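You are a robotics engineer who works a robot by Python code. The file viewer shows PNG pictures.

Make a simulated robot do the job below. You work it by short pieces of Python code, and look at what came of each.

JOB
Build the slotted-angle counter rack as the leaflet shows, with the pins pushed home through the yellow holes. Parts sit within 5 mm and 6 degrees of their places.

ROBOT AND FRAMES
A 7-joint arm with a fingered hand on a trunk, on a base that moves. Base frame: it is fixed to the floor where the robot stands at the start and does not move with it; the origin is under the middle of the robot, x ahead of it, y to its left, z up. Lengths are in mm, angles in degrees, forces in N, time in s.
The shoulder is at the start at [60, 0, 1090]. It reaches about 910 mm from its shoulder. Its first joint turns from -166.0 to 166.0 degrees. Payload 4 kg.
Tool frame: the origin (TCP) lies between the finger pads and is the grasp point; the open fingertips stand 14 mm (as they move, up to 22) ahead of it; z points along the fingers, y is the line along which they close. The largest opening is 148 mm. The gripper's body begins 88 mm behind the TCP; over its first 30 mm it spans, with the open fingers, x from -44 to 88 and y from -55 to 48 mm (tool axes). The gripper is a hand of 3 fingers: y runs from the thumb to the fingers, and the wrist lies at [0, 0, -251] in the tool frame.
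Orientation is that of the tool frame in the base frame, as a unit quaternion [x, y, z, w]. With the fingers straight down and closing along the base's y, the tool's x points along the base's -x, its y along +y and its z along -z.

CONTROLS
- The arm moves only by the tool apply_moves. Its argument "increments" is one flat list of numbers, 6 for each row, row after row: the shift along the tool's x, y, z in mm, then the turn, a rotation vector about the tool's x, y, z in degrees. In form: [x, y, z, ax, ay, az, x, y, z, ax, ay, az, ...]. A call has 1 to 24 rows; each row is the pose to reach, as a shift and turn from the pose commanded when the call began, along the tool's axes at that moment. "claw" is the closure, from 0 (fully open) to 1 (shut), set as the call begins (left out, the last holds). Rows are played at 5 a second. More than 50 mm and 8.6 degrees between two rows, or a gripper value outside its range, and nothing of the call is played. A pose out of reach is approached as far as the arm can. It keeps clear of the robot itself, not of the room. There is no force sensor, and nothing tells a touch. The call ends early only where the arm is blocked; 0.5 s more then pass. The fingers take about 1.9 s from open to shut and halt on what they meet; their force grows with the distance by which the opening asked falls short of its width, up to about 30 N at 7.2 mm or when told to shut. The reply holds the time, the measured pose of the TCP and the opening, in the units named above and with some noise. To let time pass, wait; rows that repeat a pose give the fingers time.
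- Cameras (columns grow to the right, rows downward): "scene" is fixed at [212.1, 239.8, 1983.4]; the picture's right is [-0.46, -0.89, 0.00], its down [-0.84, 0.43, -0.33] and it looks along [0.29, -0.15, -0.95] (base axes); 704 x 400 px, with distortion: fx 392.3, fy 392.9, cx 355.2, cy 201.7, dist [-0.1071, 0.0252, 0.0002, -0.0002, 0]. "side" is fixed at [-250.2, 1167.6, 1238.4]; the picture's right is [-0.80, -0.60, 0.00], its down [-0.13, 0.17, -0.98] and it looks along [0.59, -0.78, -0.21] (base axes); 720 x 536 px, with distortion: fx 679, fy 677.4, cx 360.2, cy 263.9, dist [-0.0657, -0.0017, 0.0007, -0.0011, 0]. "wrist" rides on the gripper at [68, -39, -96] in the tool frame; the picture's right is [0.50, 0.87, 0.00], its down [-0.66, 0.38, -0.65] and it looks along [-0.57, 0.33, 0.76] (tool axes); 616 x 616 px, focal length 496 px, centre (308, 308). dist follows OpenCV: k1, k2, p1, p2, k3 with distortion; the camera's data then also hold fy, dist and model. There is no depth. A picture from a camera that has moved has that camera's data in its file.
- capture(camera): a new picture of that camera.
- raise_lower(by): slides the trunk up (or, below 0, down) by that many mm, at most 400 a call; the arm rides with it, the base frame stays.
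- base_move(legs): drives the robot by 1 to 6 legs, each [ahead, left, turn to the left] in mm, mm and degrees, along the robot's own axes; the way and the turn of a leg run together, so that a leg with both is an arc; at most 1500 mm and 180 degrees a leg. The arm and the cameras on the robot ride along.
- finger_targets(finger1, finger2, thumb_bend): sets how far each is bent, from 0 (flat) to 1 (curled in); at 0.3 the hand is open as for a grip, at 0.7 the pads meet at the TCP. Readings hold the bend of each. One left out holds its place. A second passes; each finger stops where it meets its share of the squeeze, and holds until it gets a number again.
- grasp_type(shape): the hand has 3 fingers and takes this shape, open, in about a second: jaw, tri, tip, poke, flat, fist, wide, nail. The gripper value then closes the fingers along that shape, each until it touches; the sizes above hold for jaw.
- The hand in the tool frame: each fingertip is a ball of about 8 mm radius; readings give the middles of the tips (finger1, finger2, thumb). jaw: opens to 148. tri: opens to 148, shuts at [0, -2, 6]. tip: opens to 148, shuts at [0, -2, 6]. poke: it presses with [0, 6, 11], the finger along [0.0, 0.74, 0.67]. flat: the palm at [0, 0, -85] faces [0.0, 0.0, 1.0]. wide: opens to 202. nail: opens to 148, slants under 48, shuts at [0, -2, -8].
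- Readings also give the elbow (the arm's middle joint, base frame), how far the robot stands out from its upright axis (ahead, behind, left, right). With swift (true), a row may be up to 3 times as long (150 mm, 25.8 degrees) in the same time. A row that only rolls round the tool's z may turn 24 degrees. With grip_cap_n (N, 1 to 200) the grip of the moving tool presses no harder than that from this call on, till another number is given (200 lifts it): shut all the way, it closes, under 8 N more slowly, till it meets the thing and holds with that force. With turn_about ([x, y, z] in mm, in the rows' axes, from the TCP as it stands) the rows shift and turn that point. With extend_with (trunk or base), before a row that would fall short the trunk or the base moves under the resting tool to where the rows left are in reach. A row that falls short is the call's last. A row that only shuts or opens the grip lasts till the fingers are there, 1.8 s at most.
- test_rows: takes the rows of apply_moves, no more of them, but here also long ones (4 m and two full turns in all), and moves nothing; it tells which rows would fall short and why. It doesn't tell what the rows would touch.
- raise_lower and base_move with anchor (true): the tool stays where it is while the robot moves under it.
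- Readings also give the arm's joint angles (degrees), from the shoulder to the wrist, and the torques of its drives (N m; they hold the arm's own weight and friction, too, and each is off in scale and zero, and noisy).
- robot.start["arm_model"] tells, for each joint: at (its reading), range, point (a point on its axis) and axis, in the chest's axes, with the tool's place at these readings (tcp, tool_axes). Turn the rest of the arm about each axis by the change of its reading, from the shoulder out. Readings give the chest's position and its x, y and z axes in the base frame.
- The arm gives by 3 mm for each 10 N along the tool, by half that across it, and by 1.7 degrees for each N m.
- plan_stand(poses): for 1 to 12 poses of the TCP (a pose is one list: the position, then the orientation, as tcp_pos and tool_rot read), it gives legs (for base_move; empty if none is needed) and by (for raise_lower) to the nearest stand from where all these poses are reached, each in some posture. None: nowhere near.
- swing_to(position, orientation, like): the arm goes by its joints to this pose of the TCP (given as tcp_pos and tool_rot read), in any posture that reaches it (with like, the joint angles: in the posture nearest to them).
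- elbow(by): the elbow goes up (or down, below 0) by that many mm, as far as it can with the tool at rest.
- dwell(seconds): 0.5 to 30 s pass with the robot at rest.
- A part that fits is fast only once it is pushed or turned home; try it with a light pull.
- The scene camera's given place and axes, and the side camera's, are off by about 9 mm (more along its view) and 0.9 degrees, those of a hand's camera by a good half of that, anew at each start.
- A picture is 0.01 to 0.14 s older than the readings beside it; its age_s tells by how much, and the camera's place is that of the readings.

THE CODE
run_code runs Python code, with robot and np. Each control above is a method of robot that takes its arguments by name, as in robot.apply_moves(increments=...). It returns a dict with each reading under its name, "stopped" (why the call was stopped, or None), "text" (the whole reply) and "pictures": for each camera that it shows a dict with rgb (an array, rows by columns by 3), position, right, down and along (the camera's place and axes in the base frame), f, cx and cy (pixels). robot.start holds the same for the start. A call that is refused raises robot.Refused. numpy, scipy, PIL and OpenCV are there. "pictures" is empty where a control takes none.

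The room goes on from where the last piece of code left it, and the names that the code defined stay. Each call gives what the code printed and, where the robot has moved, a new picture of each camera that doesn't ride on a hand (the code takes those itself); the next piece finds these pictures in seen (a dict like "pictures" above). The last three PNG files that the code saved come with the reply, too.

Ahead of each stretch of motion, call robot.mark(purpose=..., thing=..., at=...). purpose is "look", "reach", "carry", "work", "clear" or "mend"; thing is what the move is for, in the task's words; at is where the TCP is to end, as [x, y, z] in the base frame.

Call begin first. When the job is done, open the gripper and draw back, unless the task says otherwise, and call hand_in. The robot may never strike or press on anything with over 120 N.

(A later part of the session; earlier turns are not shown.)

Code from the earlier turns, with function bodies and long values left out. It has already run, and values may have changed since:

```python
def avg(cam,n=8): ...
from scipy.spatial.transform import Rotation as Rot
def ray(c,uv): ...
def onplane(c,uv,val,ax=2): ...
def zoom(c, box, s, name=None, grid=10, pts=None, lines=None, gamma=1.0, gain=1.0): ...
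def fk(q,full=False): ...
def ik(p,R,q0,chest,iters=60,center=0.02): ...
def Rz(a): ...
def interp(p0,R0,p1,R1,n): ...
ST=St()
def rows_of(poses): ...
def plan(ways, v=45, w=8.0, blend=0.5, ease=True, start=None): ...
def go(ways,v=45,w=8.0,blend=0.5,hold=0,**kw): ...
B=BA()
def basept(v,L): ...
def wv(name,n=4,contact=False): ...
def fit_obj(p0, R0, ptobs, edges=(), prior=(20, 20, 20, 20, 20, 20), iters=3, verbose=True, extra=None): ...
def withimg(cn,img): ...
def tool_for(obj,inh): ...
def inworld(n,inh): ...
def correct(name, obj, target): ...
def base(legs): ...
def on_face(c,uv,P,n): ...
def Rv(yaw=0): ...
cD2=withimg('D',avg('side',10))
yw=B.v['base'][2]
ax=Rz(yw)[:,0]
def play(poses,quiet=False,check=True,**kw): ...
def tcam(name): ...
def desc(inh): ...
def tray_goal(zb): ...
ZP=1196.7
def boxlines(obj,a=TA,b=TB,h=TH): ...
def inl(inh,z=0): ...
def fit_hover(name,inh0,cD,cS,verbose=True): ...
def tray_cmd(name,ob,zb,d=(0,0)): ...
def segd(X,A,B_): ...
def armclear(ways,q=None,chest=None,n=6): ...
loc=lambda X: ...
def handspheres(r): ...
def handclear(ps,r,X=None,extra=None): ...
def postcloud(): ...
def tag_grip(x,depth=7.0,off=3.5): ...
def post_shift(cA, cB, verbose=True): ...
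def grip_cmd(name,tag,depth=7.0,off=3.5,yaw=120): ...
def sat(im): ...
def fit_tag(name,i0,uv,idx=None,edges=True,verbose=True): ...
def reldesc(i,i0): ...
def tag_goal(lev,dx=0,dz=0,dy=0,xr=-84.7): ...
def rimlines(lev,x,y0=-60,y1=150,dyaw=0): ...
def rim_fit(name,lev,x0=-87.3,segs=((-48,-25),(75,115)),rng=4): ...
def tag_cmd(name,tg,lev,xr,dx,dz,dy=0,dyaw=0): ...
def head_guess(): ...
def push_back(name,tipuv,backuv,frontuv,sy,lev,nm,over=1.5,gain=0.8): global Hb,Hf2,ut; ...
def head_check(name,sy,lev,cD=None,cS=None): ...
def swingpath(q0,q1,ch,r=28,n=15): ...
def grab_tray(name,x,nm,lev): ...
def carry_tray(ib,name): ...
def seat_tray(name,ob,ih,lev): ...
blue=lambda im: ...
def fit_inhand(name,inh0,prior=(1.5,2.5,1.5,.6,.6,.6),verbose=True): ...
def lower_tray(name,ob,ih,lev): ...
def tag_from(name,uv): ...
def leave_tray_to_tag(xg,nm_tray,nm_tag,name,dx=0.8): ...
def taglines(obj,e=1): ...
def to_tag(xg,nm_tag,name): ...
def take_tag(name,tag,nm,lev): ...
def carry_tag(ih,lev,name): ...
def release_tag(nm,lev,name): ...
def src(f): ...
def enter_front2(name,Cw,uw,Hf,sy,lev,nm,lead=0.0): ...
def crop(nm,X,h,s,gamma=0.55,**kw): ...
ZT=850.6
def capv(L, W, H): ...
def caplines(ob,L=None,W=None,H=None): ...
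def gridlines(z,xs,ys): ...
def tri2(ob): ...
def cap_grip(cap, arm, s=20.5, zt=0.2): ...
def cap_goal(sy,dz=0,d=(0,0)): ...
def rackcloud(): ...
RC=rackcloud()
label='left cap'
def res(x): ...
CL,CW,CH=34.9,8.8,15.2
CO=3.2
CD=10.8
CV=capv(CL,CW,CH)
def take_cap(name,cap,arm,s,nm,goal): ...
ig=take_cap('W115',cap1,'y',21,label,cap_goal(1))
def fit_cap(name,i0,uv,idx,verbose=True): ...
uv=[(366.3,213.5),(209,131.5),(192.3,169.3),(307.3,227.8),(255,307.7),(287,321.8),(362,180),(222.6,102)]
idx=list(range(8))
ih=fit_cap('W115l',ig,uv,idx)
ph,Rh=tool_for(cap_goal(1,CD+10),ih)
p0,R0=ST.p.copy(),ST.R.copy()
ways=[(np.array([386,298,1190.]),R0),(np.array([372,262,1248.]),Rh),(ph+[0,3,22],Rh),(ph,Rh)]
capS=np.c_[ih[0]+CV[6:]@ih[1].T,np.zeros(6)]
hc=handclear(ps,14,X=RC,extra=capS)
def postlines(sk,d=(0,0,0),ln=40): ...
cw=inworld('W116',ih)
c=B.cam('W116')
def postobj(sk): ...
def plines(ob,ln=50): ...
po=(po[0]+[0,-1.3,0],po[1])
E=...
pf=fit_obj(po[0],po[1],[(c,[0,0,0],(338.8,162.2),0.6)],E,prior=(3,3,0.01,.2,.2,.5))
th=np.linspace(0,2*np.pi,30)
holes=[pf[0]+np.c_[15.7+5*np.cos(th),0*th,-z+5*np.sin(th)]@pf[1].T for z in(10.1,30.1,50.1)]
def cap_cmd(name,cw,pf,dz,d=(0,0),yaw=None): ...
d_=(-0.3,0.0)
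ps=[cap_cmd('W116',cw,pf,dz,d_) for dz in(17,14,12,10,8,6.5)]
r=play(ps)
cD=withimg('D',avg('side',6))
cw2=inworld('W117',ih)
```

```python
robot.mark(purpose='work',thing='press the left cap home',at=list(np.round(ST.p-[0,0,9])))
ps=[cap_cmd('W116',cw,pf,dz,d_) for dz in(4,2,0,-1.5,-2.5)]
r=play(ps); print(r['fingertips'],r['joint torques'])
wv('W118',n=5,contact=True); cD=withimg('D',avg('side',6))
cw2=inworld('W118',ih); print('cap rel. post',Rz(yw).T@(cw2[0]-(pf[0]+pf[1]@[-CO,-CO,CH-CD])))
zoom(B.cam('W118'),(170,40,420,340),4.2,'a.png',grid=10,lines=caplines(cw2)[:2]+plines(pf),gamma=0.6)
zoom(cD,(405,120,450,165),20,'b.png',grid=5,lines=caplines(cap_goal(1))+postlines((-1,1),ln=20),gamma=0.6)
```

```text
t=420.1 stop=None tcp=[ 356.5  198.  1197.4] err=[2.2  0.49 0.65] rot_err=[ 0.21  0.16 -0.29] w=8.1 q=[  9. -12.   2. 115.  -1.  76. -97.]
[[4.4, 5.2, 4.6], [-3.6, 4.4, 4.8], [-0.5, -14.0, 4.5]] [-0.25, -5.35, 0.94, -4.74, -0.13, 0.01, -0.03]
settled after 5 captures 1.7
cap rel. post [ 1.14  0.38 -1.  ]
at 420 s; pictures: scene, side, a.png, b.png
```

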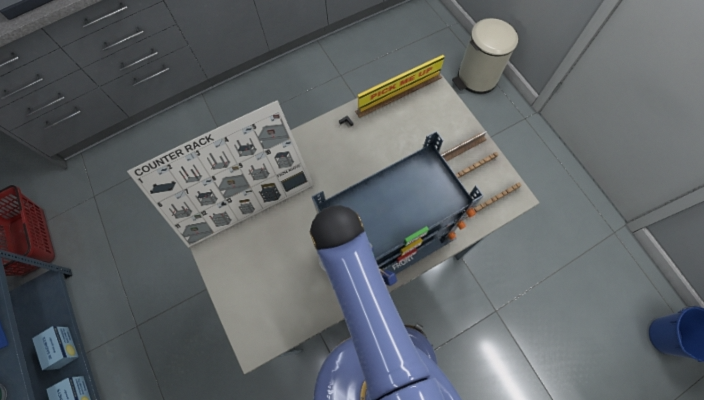

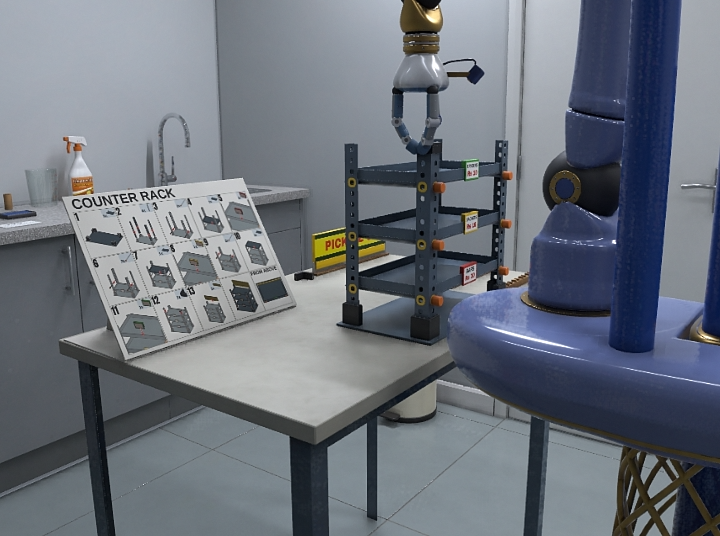

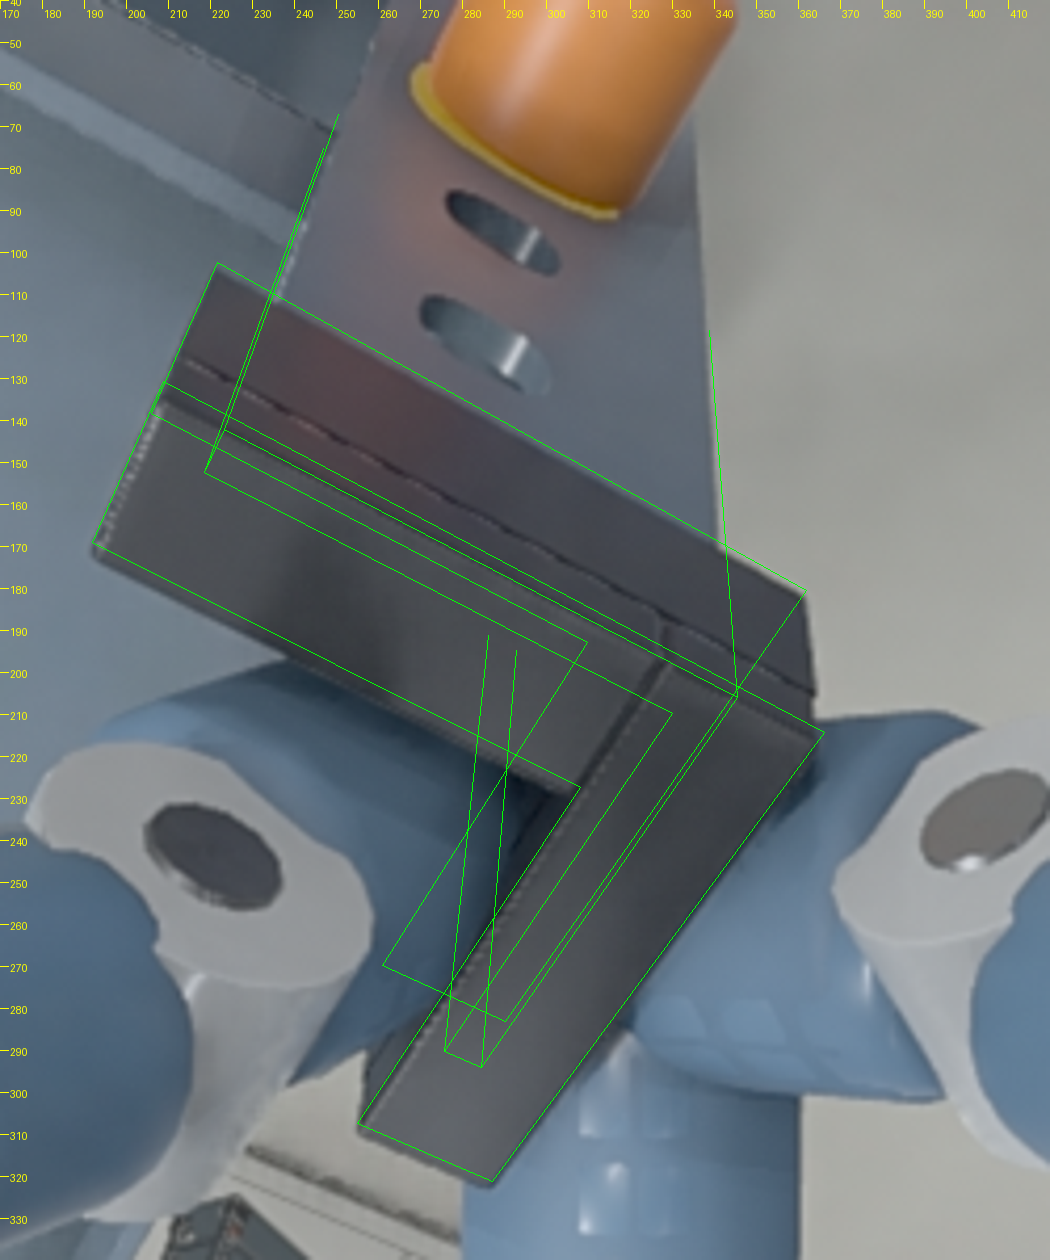

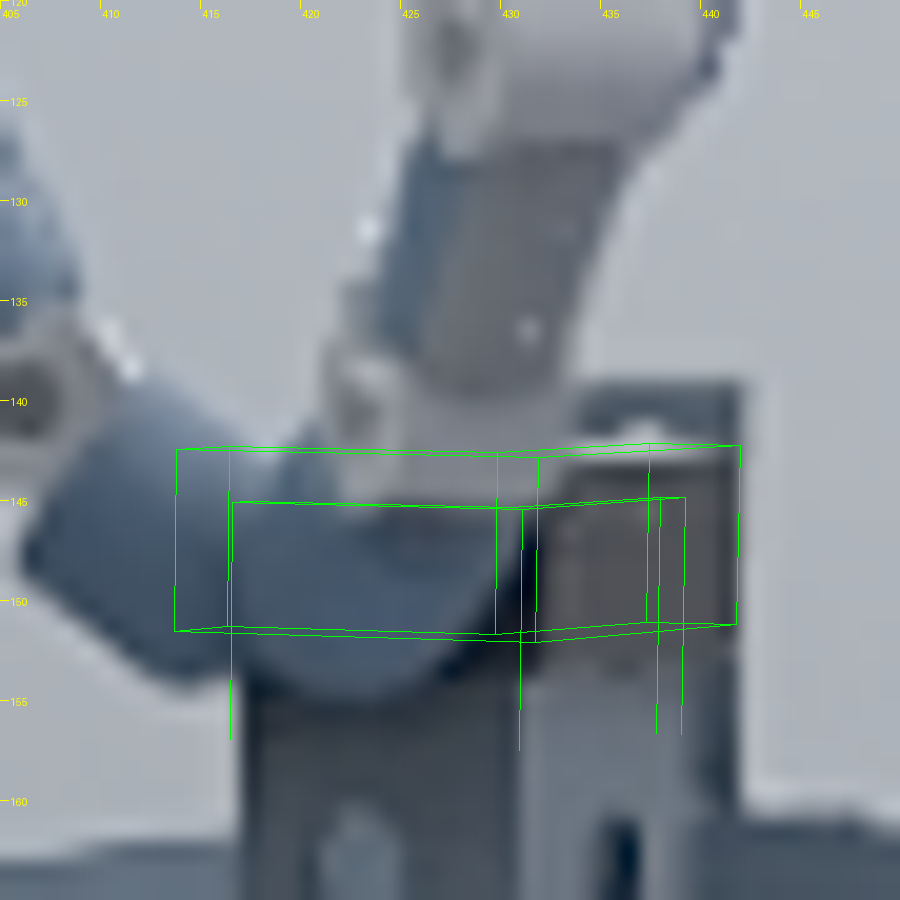

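```python
def release_cap(nm,name,sy,away):
    p0=ST.p.copy(); R0=ST.R.copy(); a=np.array(away,float)
    robot.mark(purpose='clear',thing=nm,at=list(np.round(p0+[0,0,55])))
    r=play([(p0+[0,0,1],R0),(p0+[0,0,1.5],R0),(p0+a*0.4+[0,0,1.5],R0),(p0+a+[0,0,4],R0),(p0+a+[0,0,14],R0),(p0+a+[0,0,34],R0),(p0+a+[0,0,52],R0)],claw=0.79); print(r['fingertips'])
    wv(name,n=5); g=cap_goal(sy)
    zoom(B.cam(name),(190,0,420,280),4.5,'a.png',grid=10,lines=caplines(g)[:2],gamma=0.6)
    cD=withimg('D',avg('side',8)); post_shift(cD2,cD); return cD
cD=release_cap(label,'W119',1,ax*2)
zoom(cD,(405,125,450,170),20,'b.png',grid=5,lines=caplines(cap_goal(1))[:1],gamma=0.6)
```

```text
t=421.9 stop=None tcp=[ 357.8  197.8 1249.1] err=[1.5  0.23 0.35] rot_err=[ 0.21  0.16 -0.29] w=42.6 q=[  9. -11.   2. 106.  -1.  85. -97.]
[[24.7, 15.2, 6.7], [-24.9, 15.4, 6.9], [0.6, -29.8, 6.3]]
settled after 6 captures 1.4
(-1, -1) [[0.4, 0.5], [0.3, 0.4], [0.8, 0.5]]
(-1, 1) [[0.2], [0.0], [0.9]]
(1, -1) [[-6.8], [1.5, -0.8], [-1.3]]
(1, 1) [[0.3, 1.5], [-0.1, 0.2], [-0.0, 0.0]]
at 422 s; pictures: scene, side, a.png, b.png
```

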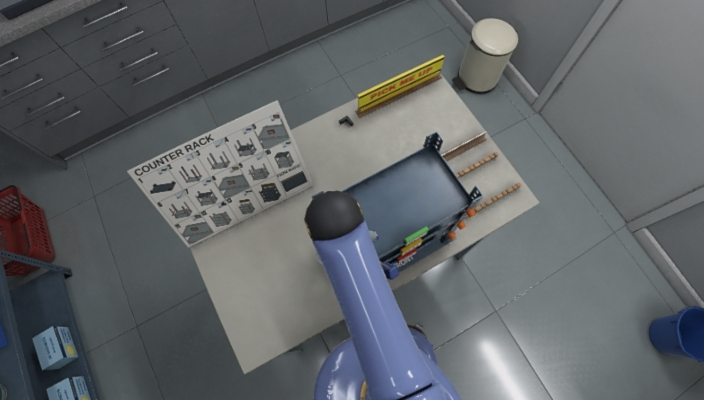

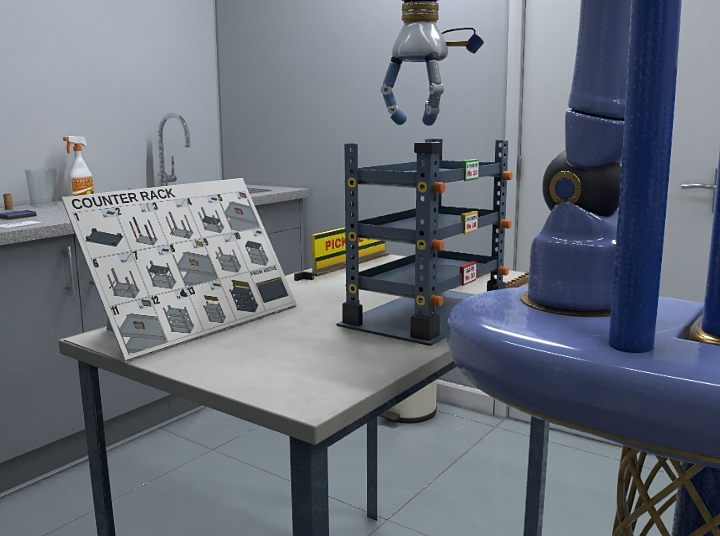

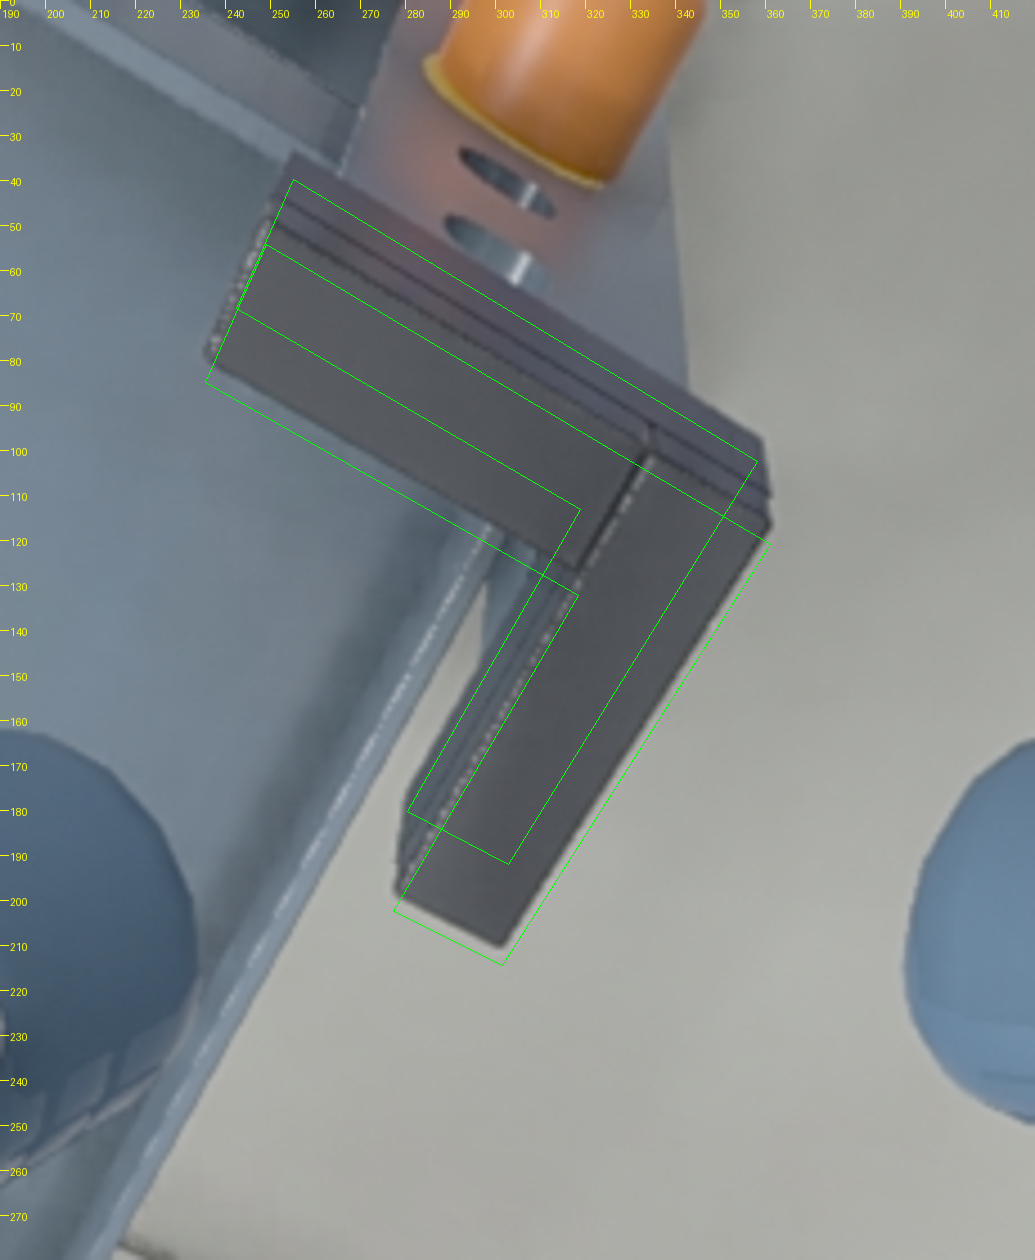

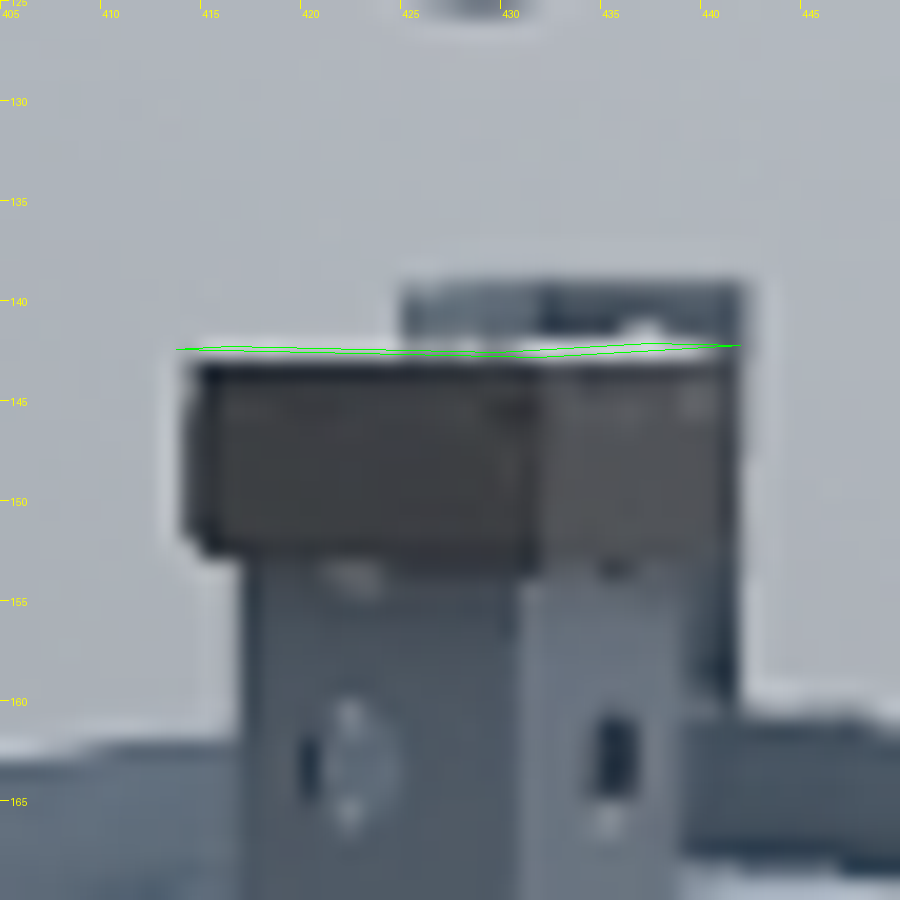

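```python
cS0=B.cam('S')
print('plate outline at start',[onplane(cS0,np.array(uv)/2,940).round()[:2].tolist() for uv in[(797,700),(810,640),(850,595),(900,582),(950,592),(1010,640)]])
# side view now: plate tip and underside, in the vertical plane through the robot's axis
for uv in[(448,325),(455,365),(480,390),(540,415),(620,440)]:
    o,v=ray(cD,uv); t=(236-o[1])/v[1]; print(uv,(o+v*t).round())
print('back right leg',onplane(cD,(367,518),0).round(),onplane(cD,(377,520),0).round())
print('front right leg',onplane(cS0,(456,259),0).round(),onplane(cS0,(461,257),0).round())
def ikb(p,R,q,bs,z=1149):
    Rb=Rz(bs[2]); o=np.array([bs[0],bs[1],0.])
    q,e,er,P=ik(Rb.T@(np.array(p,float)-o),Rb.T@R,q,np.array([0,0,z*1.]),iters=40); return q,max(e,er),P@Rb.T+o
def armclear2(ways,bs,q,start=None,n=6,X=None):
    X=RC if X is None else X
    if start is None:
        p,R=fk(q); p=Rz(bs[2])@p+[bs[0],bs[1],1149]; R=Rz(bs[2])@R
    else: p,R=start
    for p1,R1 in ways:
        m=[1e9,1e9]; worst=0
        for pp,RR in interp(p,R,np.array(p1,float),R1,n):
            q,e,P=ikb(pp,RR,q,bs); worst=max(worst,e); m=[min(m[0],segd(X,P[1],P[3])),min(m[1],segd(X,P[3],P[5]))]
        p,R=np.array(p1,float),R1; print(np.round(p),'q',np.round(q),'ik',round(worst,1),'upper/fore',np.round(m))
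    return q
BR=np.array([600,-650,90.])
cap2=(np.array([849.9,-44.4,ZT+CH]),Rz(96.66))
pg,Rg=cap_grip(cap2,'x',s=21); pl,Rl=cap_grip(cap_goal(-1),'x',s=21); print(pg,pl)
q=np.array(ST.last['joint angles'])
q=armclear2([((680,-230,1230),Rv(120)),((790,-100,1100),Rv(50)),(pg+[0,0,130],Rg),(pg,Rg),(pg+[0,0,130],Rg),((760,-130,1130),Rv(70)),((640,-200,1245),Rv(150)),((480,-190,1255),Rv(230)),(pl+[0,0,45],Rl),(pl,Rl)],BR,q)
```

```text
plate outline at start [[149.0, 172.0], [205.0, 121.0], [229.0, 47.0], [213.0, -19.0], [170.0, -70.0], [81.0, -106.0]]
(448, 325) [274. 236. 906.]
(455, 365) [259. 236. 839.]
(480, 390) [211. 236. 806.]
(540, 415) [107. 236. 790.]
(620, 440) [-18. 236. 783.]
back right leg [ 885. -360.    0.] [ 853. -370.    0.]
front right leg [ 339. -372.    0.] [ 336. -400.    0.]
[846.57 -23.65 866.  ] [ 364.8  -126.45 1201.3 ]
[ 680. -230. 1230.] q [ 14.   1.   1.  96.  -0.  83. -42.] ik 0.0 upper/fore [468. 341.]
[ 790. -100. 1100.] q [16. 32. -8. 77.  5. 72. 16.] ik 0.0 upper/fore [373. 292.]
[847. -24. 996.] q [ 18.  56. -13.  52.  11.  73.  55.] ik 0.0 upper/fore [279. 257.]
[847. -24. 866.] q [ 19.  66. -10.  55.  11.  59.  55.] ik 0.0 upper/fore [255. 242.]
[847. -24. 996.] q [20. 56. -9. 52.  8. 73. 56.] ik 0.0 upper/fore [260. 244.]
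[ 760. -130. 1130.] q [22. 24.  4. 84. -2. 72.  2.] ik 0.0 upper/fore [306. 269.]
[ 640. -200. 1245.] q [ 22.   5.  18.  89.  -2.  86. -64.] ik 0.0 upper/fore [423. 295.]
[ 480. -190. 1255.] q [  14.   12.   38.   81.   -7.   89. -117.] ik 0.0 upper/fore [442. 315.]
[ 365. -126. 1246.] q [  -2.   38.   54.   52.  -31.  102. -139.] ik 0.0 upper/fore [323. 284.]
[ 365. -126. 1201.] q [   4.   39.   60.   63.  -34.   94. -135.] ik 0.0 upper/fore [319. 251.]
at 422 s; pictures: none, as the robot has not moved
```

```python
def arc_end(s,leg,t=1.0):
    th=np.radians(leg[2])*t; a,l=leg[0]*t,leg[1]*t
    V=np.eye(2) if abs(th)<1e-9 else np.array([[np.sin(th),-(1-np.cos(th))],[1-np.cos(th),np.sin(th)]])/th
    return np.r_[np.array(s[:2])+Rz(s[2])[:2,:2]@V@[a,l],s[2]+leg[2]*t]
def arc_leg(s,e):
    th=np.radians(e[2]-s[2]); V=np.eye(2) if abs(th)<1e-9 else np.array([[np.sin(th),-(1-np.cos(th))],[1-np.cos(th),np.sin(th)]])/th
    return [float(v) for v in np.linalg.solve(V,Rz(s[2])[:2,:2].T@(np.array(e[:2])-s[:2]))]+[float(e[2]-s[2])]
s0=np.array(ST.last['robot x, y, heading']); s1=np.array([-90,-400,s0[2]]); s2=np.array([400,-825,90.]); BR=np.array([605,-660,90.])
l1=arc_leg(s0,s1); l2=arc_leg(s1,s2); print(l1,l2,arc_leg(s2,BR))
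P=np.array([arc_end(s1,l2,t) for t in np.linspace(0,1,13)]); print(P.round(),np.linalg.norm(P[:,:2]-[328,-403],axis=1).round())
label='right cap'
robot.mark(purpose='reach',thing=label,at=list(np.round(pg)))
r=base([l1,[v/3 for v in l2]]); print('expected',arc_end(s1,l2,1/3), r['stands out'])
```

```text
[-97.31912585319664, -635.5641649300011, 0.0] [49.77282803306312, -718.3850656697534, 89.8] [165.00000000000006, -204.99999999999997, 0.0]
[[ -90. -400.    0.]
 [ -82. -459.    8.]
 [ -66. -517.   15.]
 [ -43. -572.   23.]
 [ -12. -624.   30.]
 [  25. -672.   38.]
 [  67. -714.   45.]
 [ 115. -750.   53.]
 [ 167. -780.   60.]
 [ 223. -802.   68.]
 [ 281. -818.   75.]
 [ 340. -825.   83.]
 [ 400. -825.   90.]] [418. 414. 410. 407. 406. 405. 406. 407. 410. 413. 417. 422. 428.]
t=428.0 stop=None tcp=[ 314.5 -477.6 1247.7] err=[0. 0. 0.] rot_err=[0. 0. 0.] w=42.6 q=[  9. -11.   2. 106.  -1.  85. -97.]
[-11.4, -626.8, 30.5] [-10.0, -627.1, 1149.1] [0.8599, 0.5104, 0.0]
expected [ -12.23 -624.21   30.13] [419.0, 321.0, 325.0, 294.0]
at 428 s; pictures: scene, side
```

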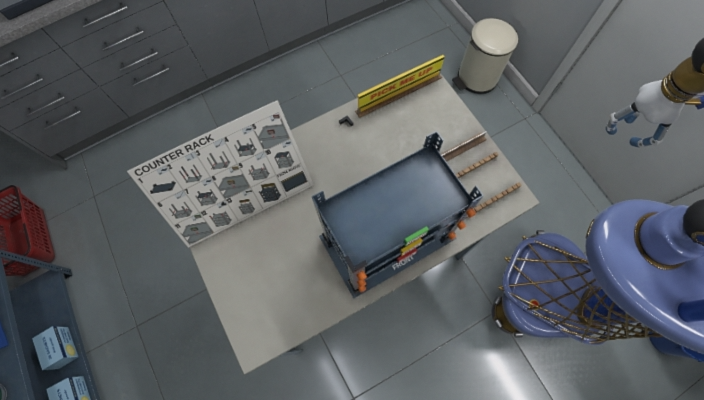

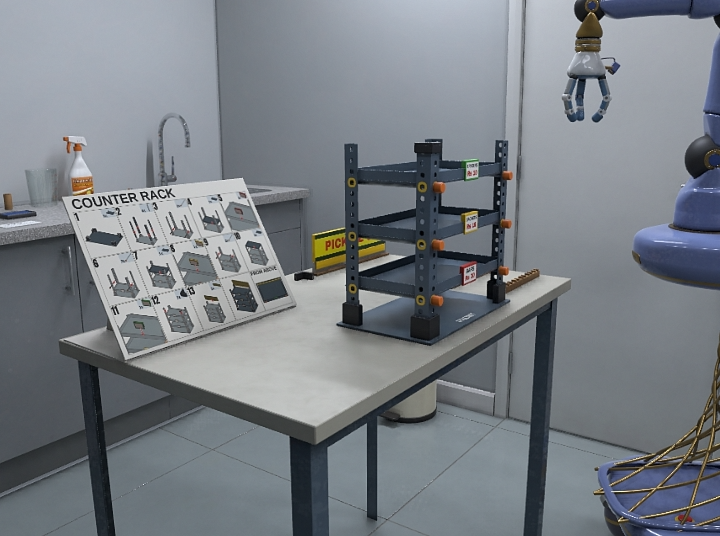

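```python
cS=withimg('S',avg('scene',8)); cD=withimg('D',avg('side',8))
bs=np.array(ST.last['robot x, y, heading'])
th=np.linspace(0,2*np.pi,80)
def circ(r,z,c=(0,0)): return np.c_[bs[0]+c[0]+r*np.cos(th),bs[1]+c[1]+r*np.sin(th),z+0*th]
zoom(cS,(470,185,704,375),6,'a.png',grid=10,gamma=0.7,lines=[circ(285,290)])
zoom(cD,(580,400,720,536),7,'b.png',grid=10,gamma=0.7,lines=[circ(285,290)])
print(tri2([(cS,(539.5,232)),(cD,(597,467))]),tri2([(cS,(504.5,260)),(cD,(596,492))]))
```

```text
(array([ 262.1, -710.1,  224.6]), [array([-4. , -2.5]), array([ 7.3, -0.4])]) (array([ 213.4, -476.3,  270.8]), [array([0.1, 0.1]), array([-0.1, -0. ])])
at 428 s; pictures: a.png, b.png
```

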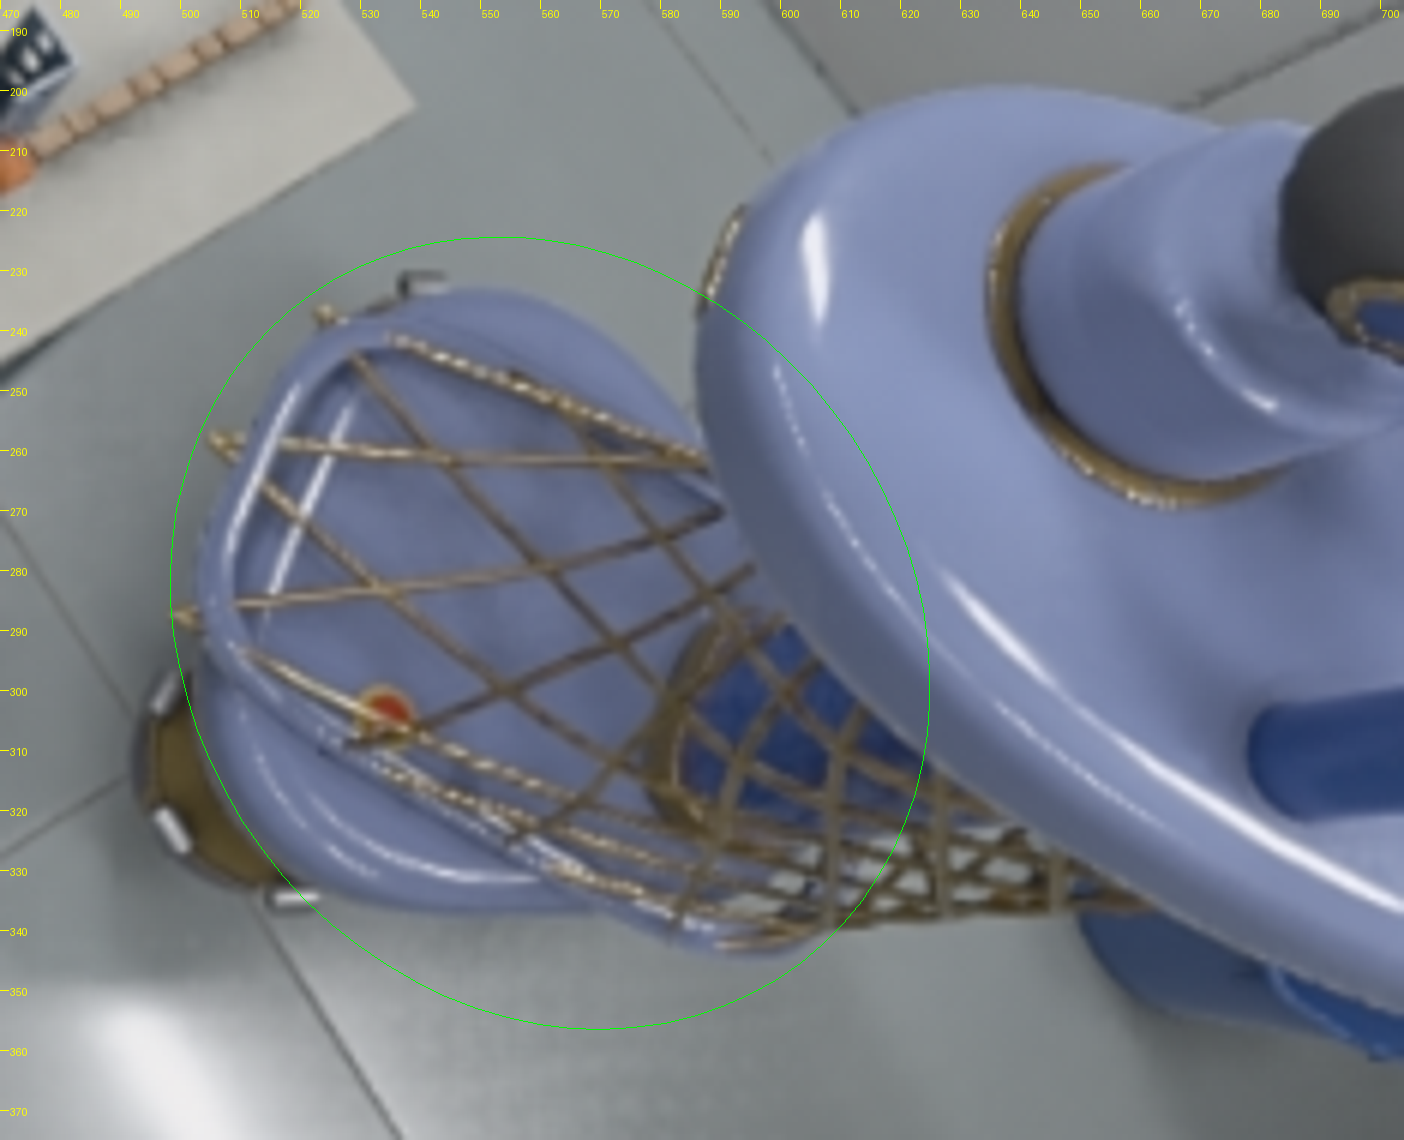

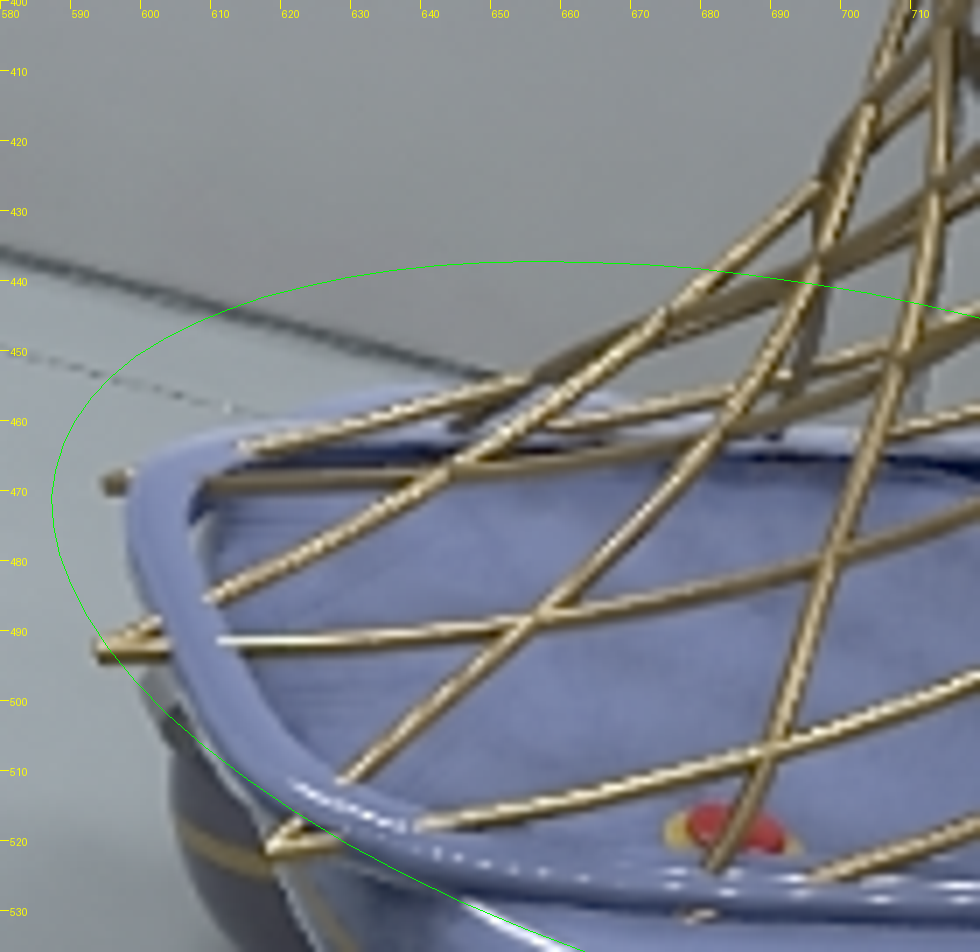

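```python
def rel(P): d=Rz(bs[2])[:2,:2].T@(P[:2]-bs[:2]); return d.round(),np.linalg.norm(d).round()
for nm,uv in[('L front',(496,297)),('L outer',(492,312)),('L outer2',(496,324)),('L rear',(515,337)),('R front',(537,230.5)),('R2',(544,230))]:
    print(nm,[rel(onplane(cS,uv,z)) for z in(50,90,130)])
for nm,uv in[('hump R',(555,233)),('hump R2',(575,243)),('hump L',(510,325)),('hump L2',(503,300))]:
    print(nm,[rel(onplane(cS,uv,z)) for z in(150,220)])
print(robot.start['stands out'])
```

```text
L front [(array([182., 122.]), np.float64(219.0)), (array([191., 133.]), np.float64(233.0)), (array([201., 144.]), np.float64(247.0))]
L outer [(array([168., 197.]), np.float64(259.0)), (array([177., 206.]), np.float64(272.0)), (array([187., 215.]), np.float64(285.0))]
L outer2 [(array([126., 237.]), np.float64(269.0)), (array([137., 246.]), np.float64(281.0)), (array([147., 254.]), np.float64(294.0))]
L rear [(array([ 20., 245.]), np.float64(246.0)), (array([ 33., 253.]), np.float64(255.0)), (array([ 46., 261.]), np.float64(265.0))]
R front [(array([ 141., -294.]), np.float64(326.0)), (array([ 151., -275.]), np.float64(314.0)), (array([ 161., -256.]), np.float64(302.0))]
R2 [(array([ 110., -316.]), np.float64(335.0)), (array([ 120., -296.]), np.float64(320.0)), (array([ 131., -277.]), np.float64(306.0))]
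hump R [(array([  83., -281.]), np.float64(293.0)), (array([ 104., -246.]), np.float64(267.0))]
hump R2 [(array([ -25., -287.]), np.float64(288.0)), (array([   1., -251.]), np.float64(251.0))]
hump L [(array([ 95., 230.]), np.float64(248.0)), (array([115., 245.]), np.float64(271.0))]
hump L2 [(array([171., 145.]), np.float64(224.0)), (array([189., 164.]), np.float64(250.0))]
[317.0, 285.0, 325.0, 314.0]
at 428 s; pictures: none, as the robot has not moved
```

```python
fw=Rz(bs[2])[:,0]; n=Rz(bs[2])[:,1]
for uv in[(632,250),(638,265),(655,276),(690,284)]:
    P=on_face(cD,uv,np.r_[bs[:2],0],n); print(uv,rel(P)[0],P[2].round())
BR=np.array([605,-642,90.])
s2=np.array([420,-815,90.]); l2=arc_leg(bs,s2); l3=arc_leg(s2,BR)
P=np.array([arc_end(bs,l2,t) for t in np.linspace(0,1,7)]+[arc_end(s2,l3,t) for t in np.linspace(0,1,5)]); print(np.linalg.norm(P[:,:2]-[328,-403],axis=1).round(),np.linalg.norm(P[:,:2]-[360,-403],axis=1).round(),np.linalg.norm(P[:,:2]-[853,-393],axis=1).round())
zoom(cD,(600,190,720,320),7,'b.png',grid=10,gamma=0.8)
```

```text
(632, 250) [228.   0.] 925.0
(638, 265) [210.  -0.] 887.0
(655, 276) [167.  -0.] 860.0
(690, 284) [80.  0.] 842.0
[407. 403. 402. 404. 408. 414. 422. 422. 394. 374. 365. 366.] [434. 426. 420. 416. 414. 414. 416. 416. 384. 359. 345. 342.] [895. 862. 822. 776. 724. 667. 605. 605. 541. 478. 415. 351.]
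at 428 s; pictures: b.png
```

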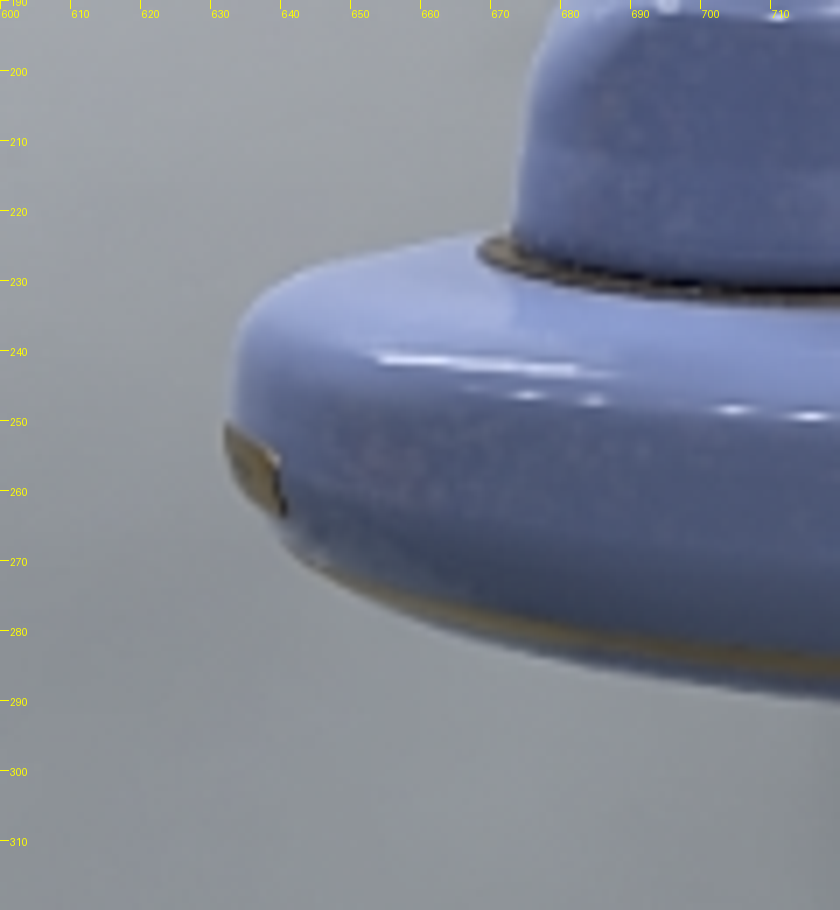

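```python
BR=np.array([605,-652,90.]); l3=arc_leg(s2,BR)
r=base([l2,l3]); bs=np.array(r['robot x, y, heading']); print(r['stands out'])
sign0=(np.array([850.,-243.,955.5]),Rz(2.1))
def signcloud(ob):
    ys=np.linspace(-160,160,41); return np.concatenate([ob[0]+np.c_[x+0*ys,ys,z+0*ys]@ob[1].T for x in(-4.3,4.3) for z in np.linspace(0,-88,12)])
SC=signcloud(sign0)
pg,Rg=cap_grip(cap2,'x',s=21)
ways=[((700,-215,1205),Rv(120)),((805,-70,1085),Rv(48)),(pg+[0,2,125],Rg),(pg+[0,0,46],Rg)]
q=armclear2(ways,bs,np.array(r['joint angles']),X=np.r_[RC,SC])
ps=plan(ways,v=45,w=8.3,blend=0.5); print(len(ps),handclear(ps,28,X=np.r_[RC,SC])); print(handclear([(pg,Rg)],28,X=SC),handclear([(pg,Rg)],12,X=SC))
print(robot.test_rows(increments=rows_of(ps))['text'])
wv('W120',n=5); zoom(B.cam('W120'),(0,0,616,616),1.5,'a.png',grid=50)
```

```text
t=433.1 stop=None tcp=[ 640.  -295.2 1248.5] err=[0. 0. 0.] rot_err=[0. 0. 0.] w=42.6 q=[  9. -11.   2. 106.  -1.  85. -97.]
[602.4, -650.7, 90.0] [604.3, -651.7, 1149.4] [-0.0025, 1.0, 0.0002]
[419.0, 344.0, 325.0, 284.0]
[ 700. -215. 1205.] q [ 14.   5.  -1.  96.   0.  79. -45.] ik 0.0 upper/fore [367. 326.]
[ 805.  -70. 1085.] q [ 15.  39. -11.  68.   7.  74.  17.] ik 0.0 upper/fore [342. 284.]
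[847. -22. 991.] q [ 17.  57. -14.  52.  12.  73.  55.] ik 0.0 upper/fore [276. 255.]
[847. -24. 912.] q [ 18.  62. -11.  56.  11.  63.  55.] ik 0.0 upper/fore [265. 215.]
24 [(166, 8), (163, 8), (163, 8), (166, 8), (170, 6), (168, 1), (157, 3), (148, 3), (142, 3), (142, 3), (149, 3), (148, 19), (140, 19), (140, 19), (143, 5), (127, 5), (112, 5), (95, 5), (77, 5), (62, 5), (49, 5), (34, 5), (25, 7), (22, 8)]
[(11, 15)] [(11, 15)]
every row is in reach
fingertips at the last pose, as now bent (base frame): [[860.0, 2.0, 905.0], [866.0, -47.0, 905.0], [818.0, -28.0, 905.0]]
at 433 s; pictures: scene, side, a.png
```

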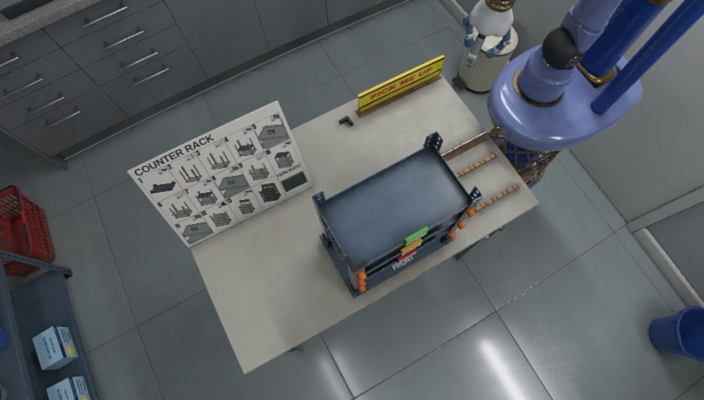

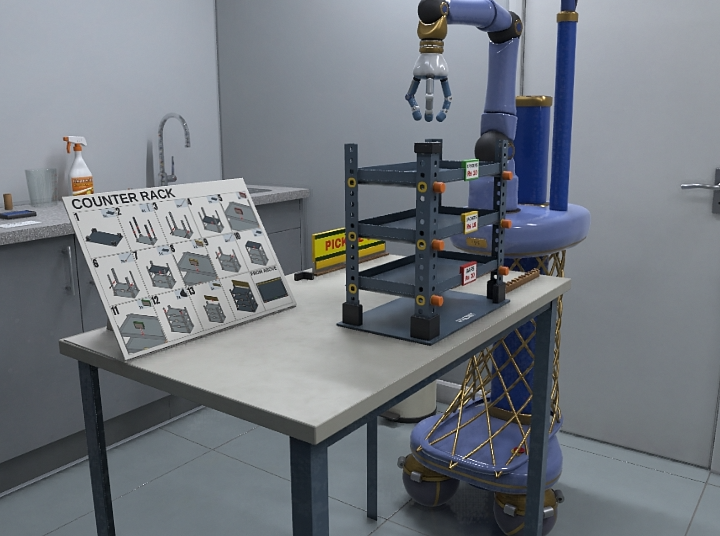

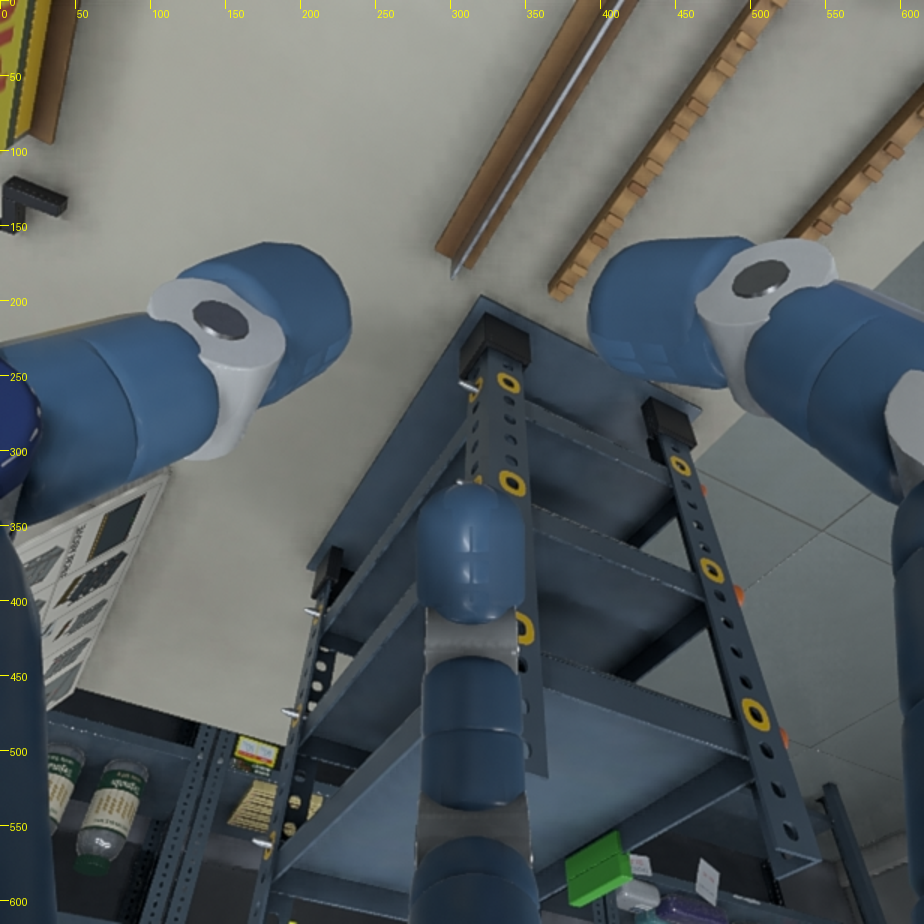

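```python
ways=[((700,-215,1205),Rv(120)),((805,-70,1085),Rv(45)),(pg+[0,2,125],Rg)]
r=go(ways,v=45,w=8.3,blend=0.5,claw=0.82); print(r['fingertips'])
wv('W121',n=6); c=B.cam('W121')
def signlines(ob,T=4.3,Lh=160,Hs=70):
    V=ob[0]+np.array([[x,y,z] for z in(0,-Hs) for x,y in[(-T,Lh),(T,Lh),(T,-Lh),(-T,-Lh)]])@ob[1].T
    return [V[[0,1,2,3,0]],V[[4,5,6,7,4]]]+[V[[i,i+4]] for i in range(4)]
zoom(c,(100,0,480,616),2.4,'a.png',grid=20,lines=caplines(cap2)[:1]+signlines(sign0),gamma=0.7)
```

```text
t=438.0 stop=None tcp=[847.1 -22.5 989.9] err=[ 0.53 -0.85 -1.1 ] rot_err=[ 0.08  0.09 -0.01] w=36.1 q=[ 15.  57. -18.  52.  16.  73.  53.]
[[22.7, 12.7, 6.4], [-21.5, 13.2, 6.1], [0.3, -26.3, 6.6]]
at 438 s; pictures: scene, side, a.png
```

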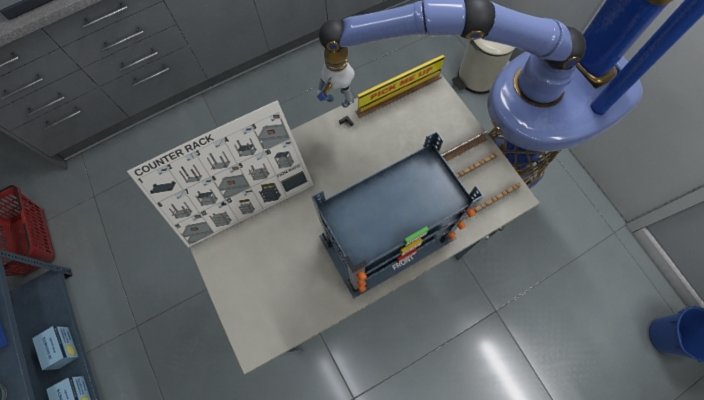

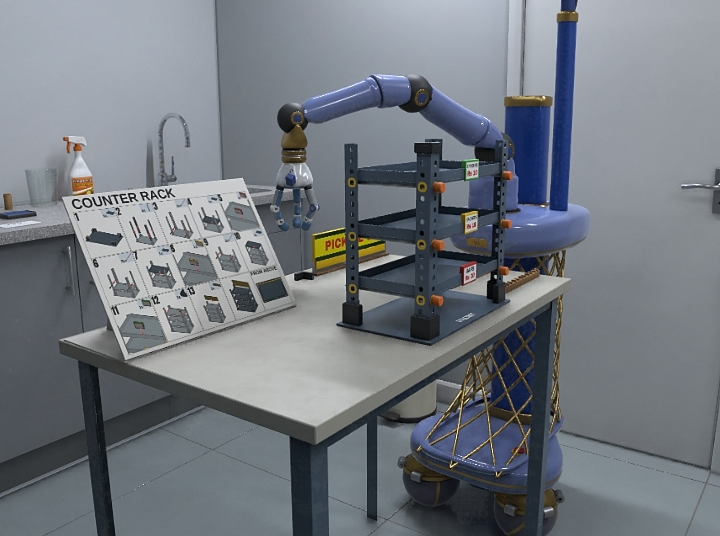

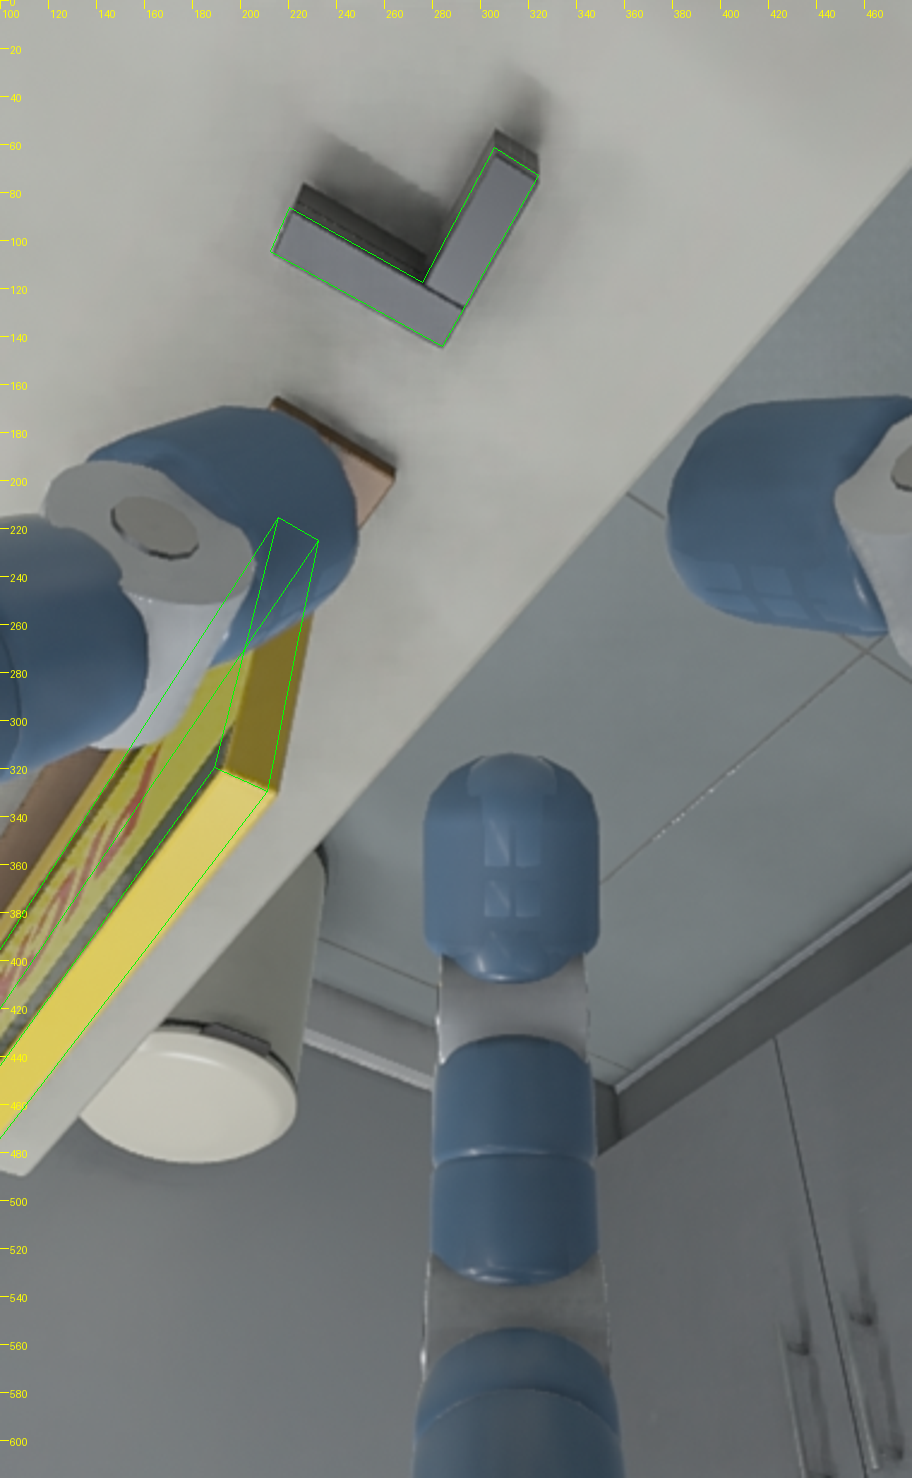

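```python
r=go([(pg+[0,1,40],Rg)],v=30)
wv('W122',n=6); c=B.cam('W122')
zoom(c,(100,60,400,560),3,'a.png',grid=20,lines=caplines(cap2)[:1]+signlines(sign0),gamma=0.7)
```

```text
t=439.1 stop=None tcp=[848.2 -23.7 904.8] err=[ 1.63 -1.05 -1.2 ] rot_err=[ 0.08  0.09 -0.01] w=36.1 q=[ 16.  64. -17.  55.  17.  64.  52.]
settled after 7 captures 3.7
at 439 s; pictures: scene, side, a.png
```

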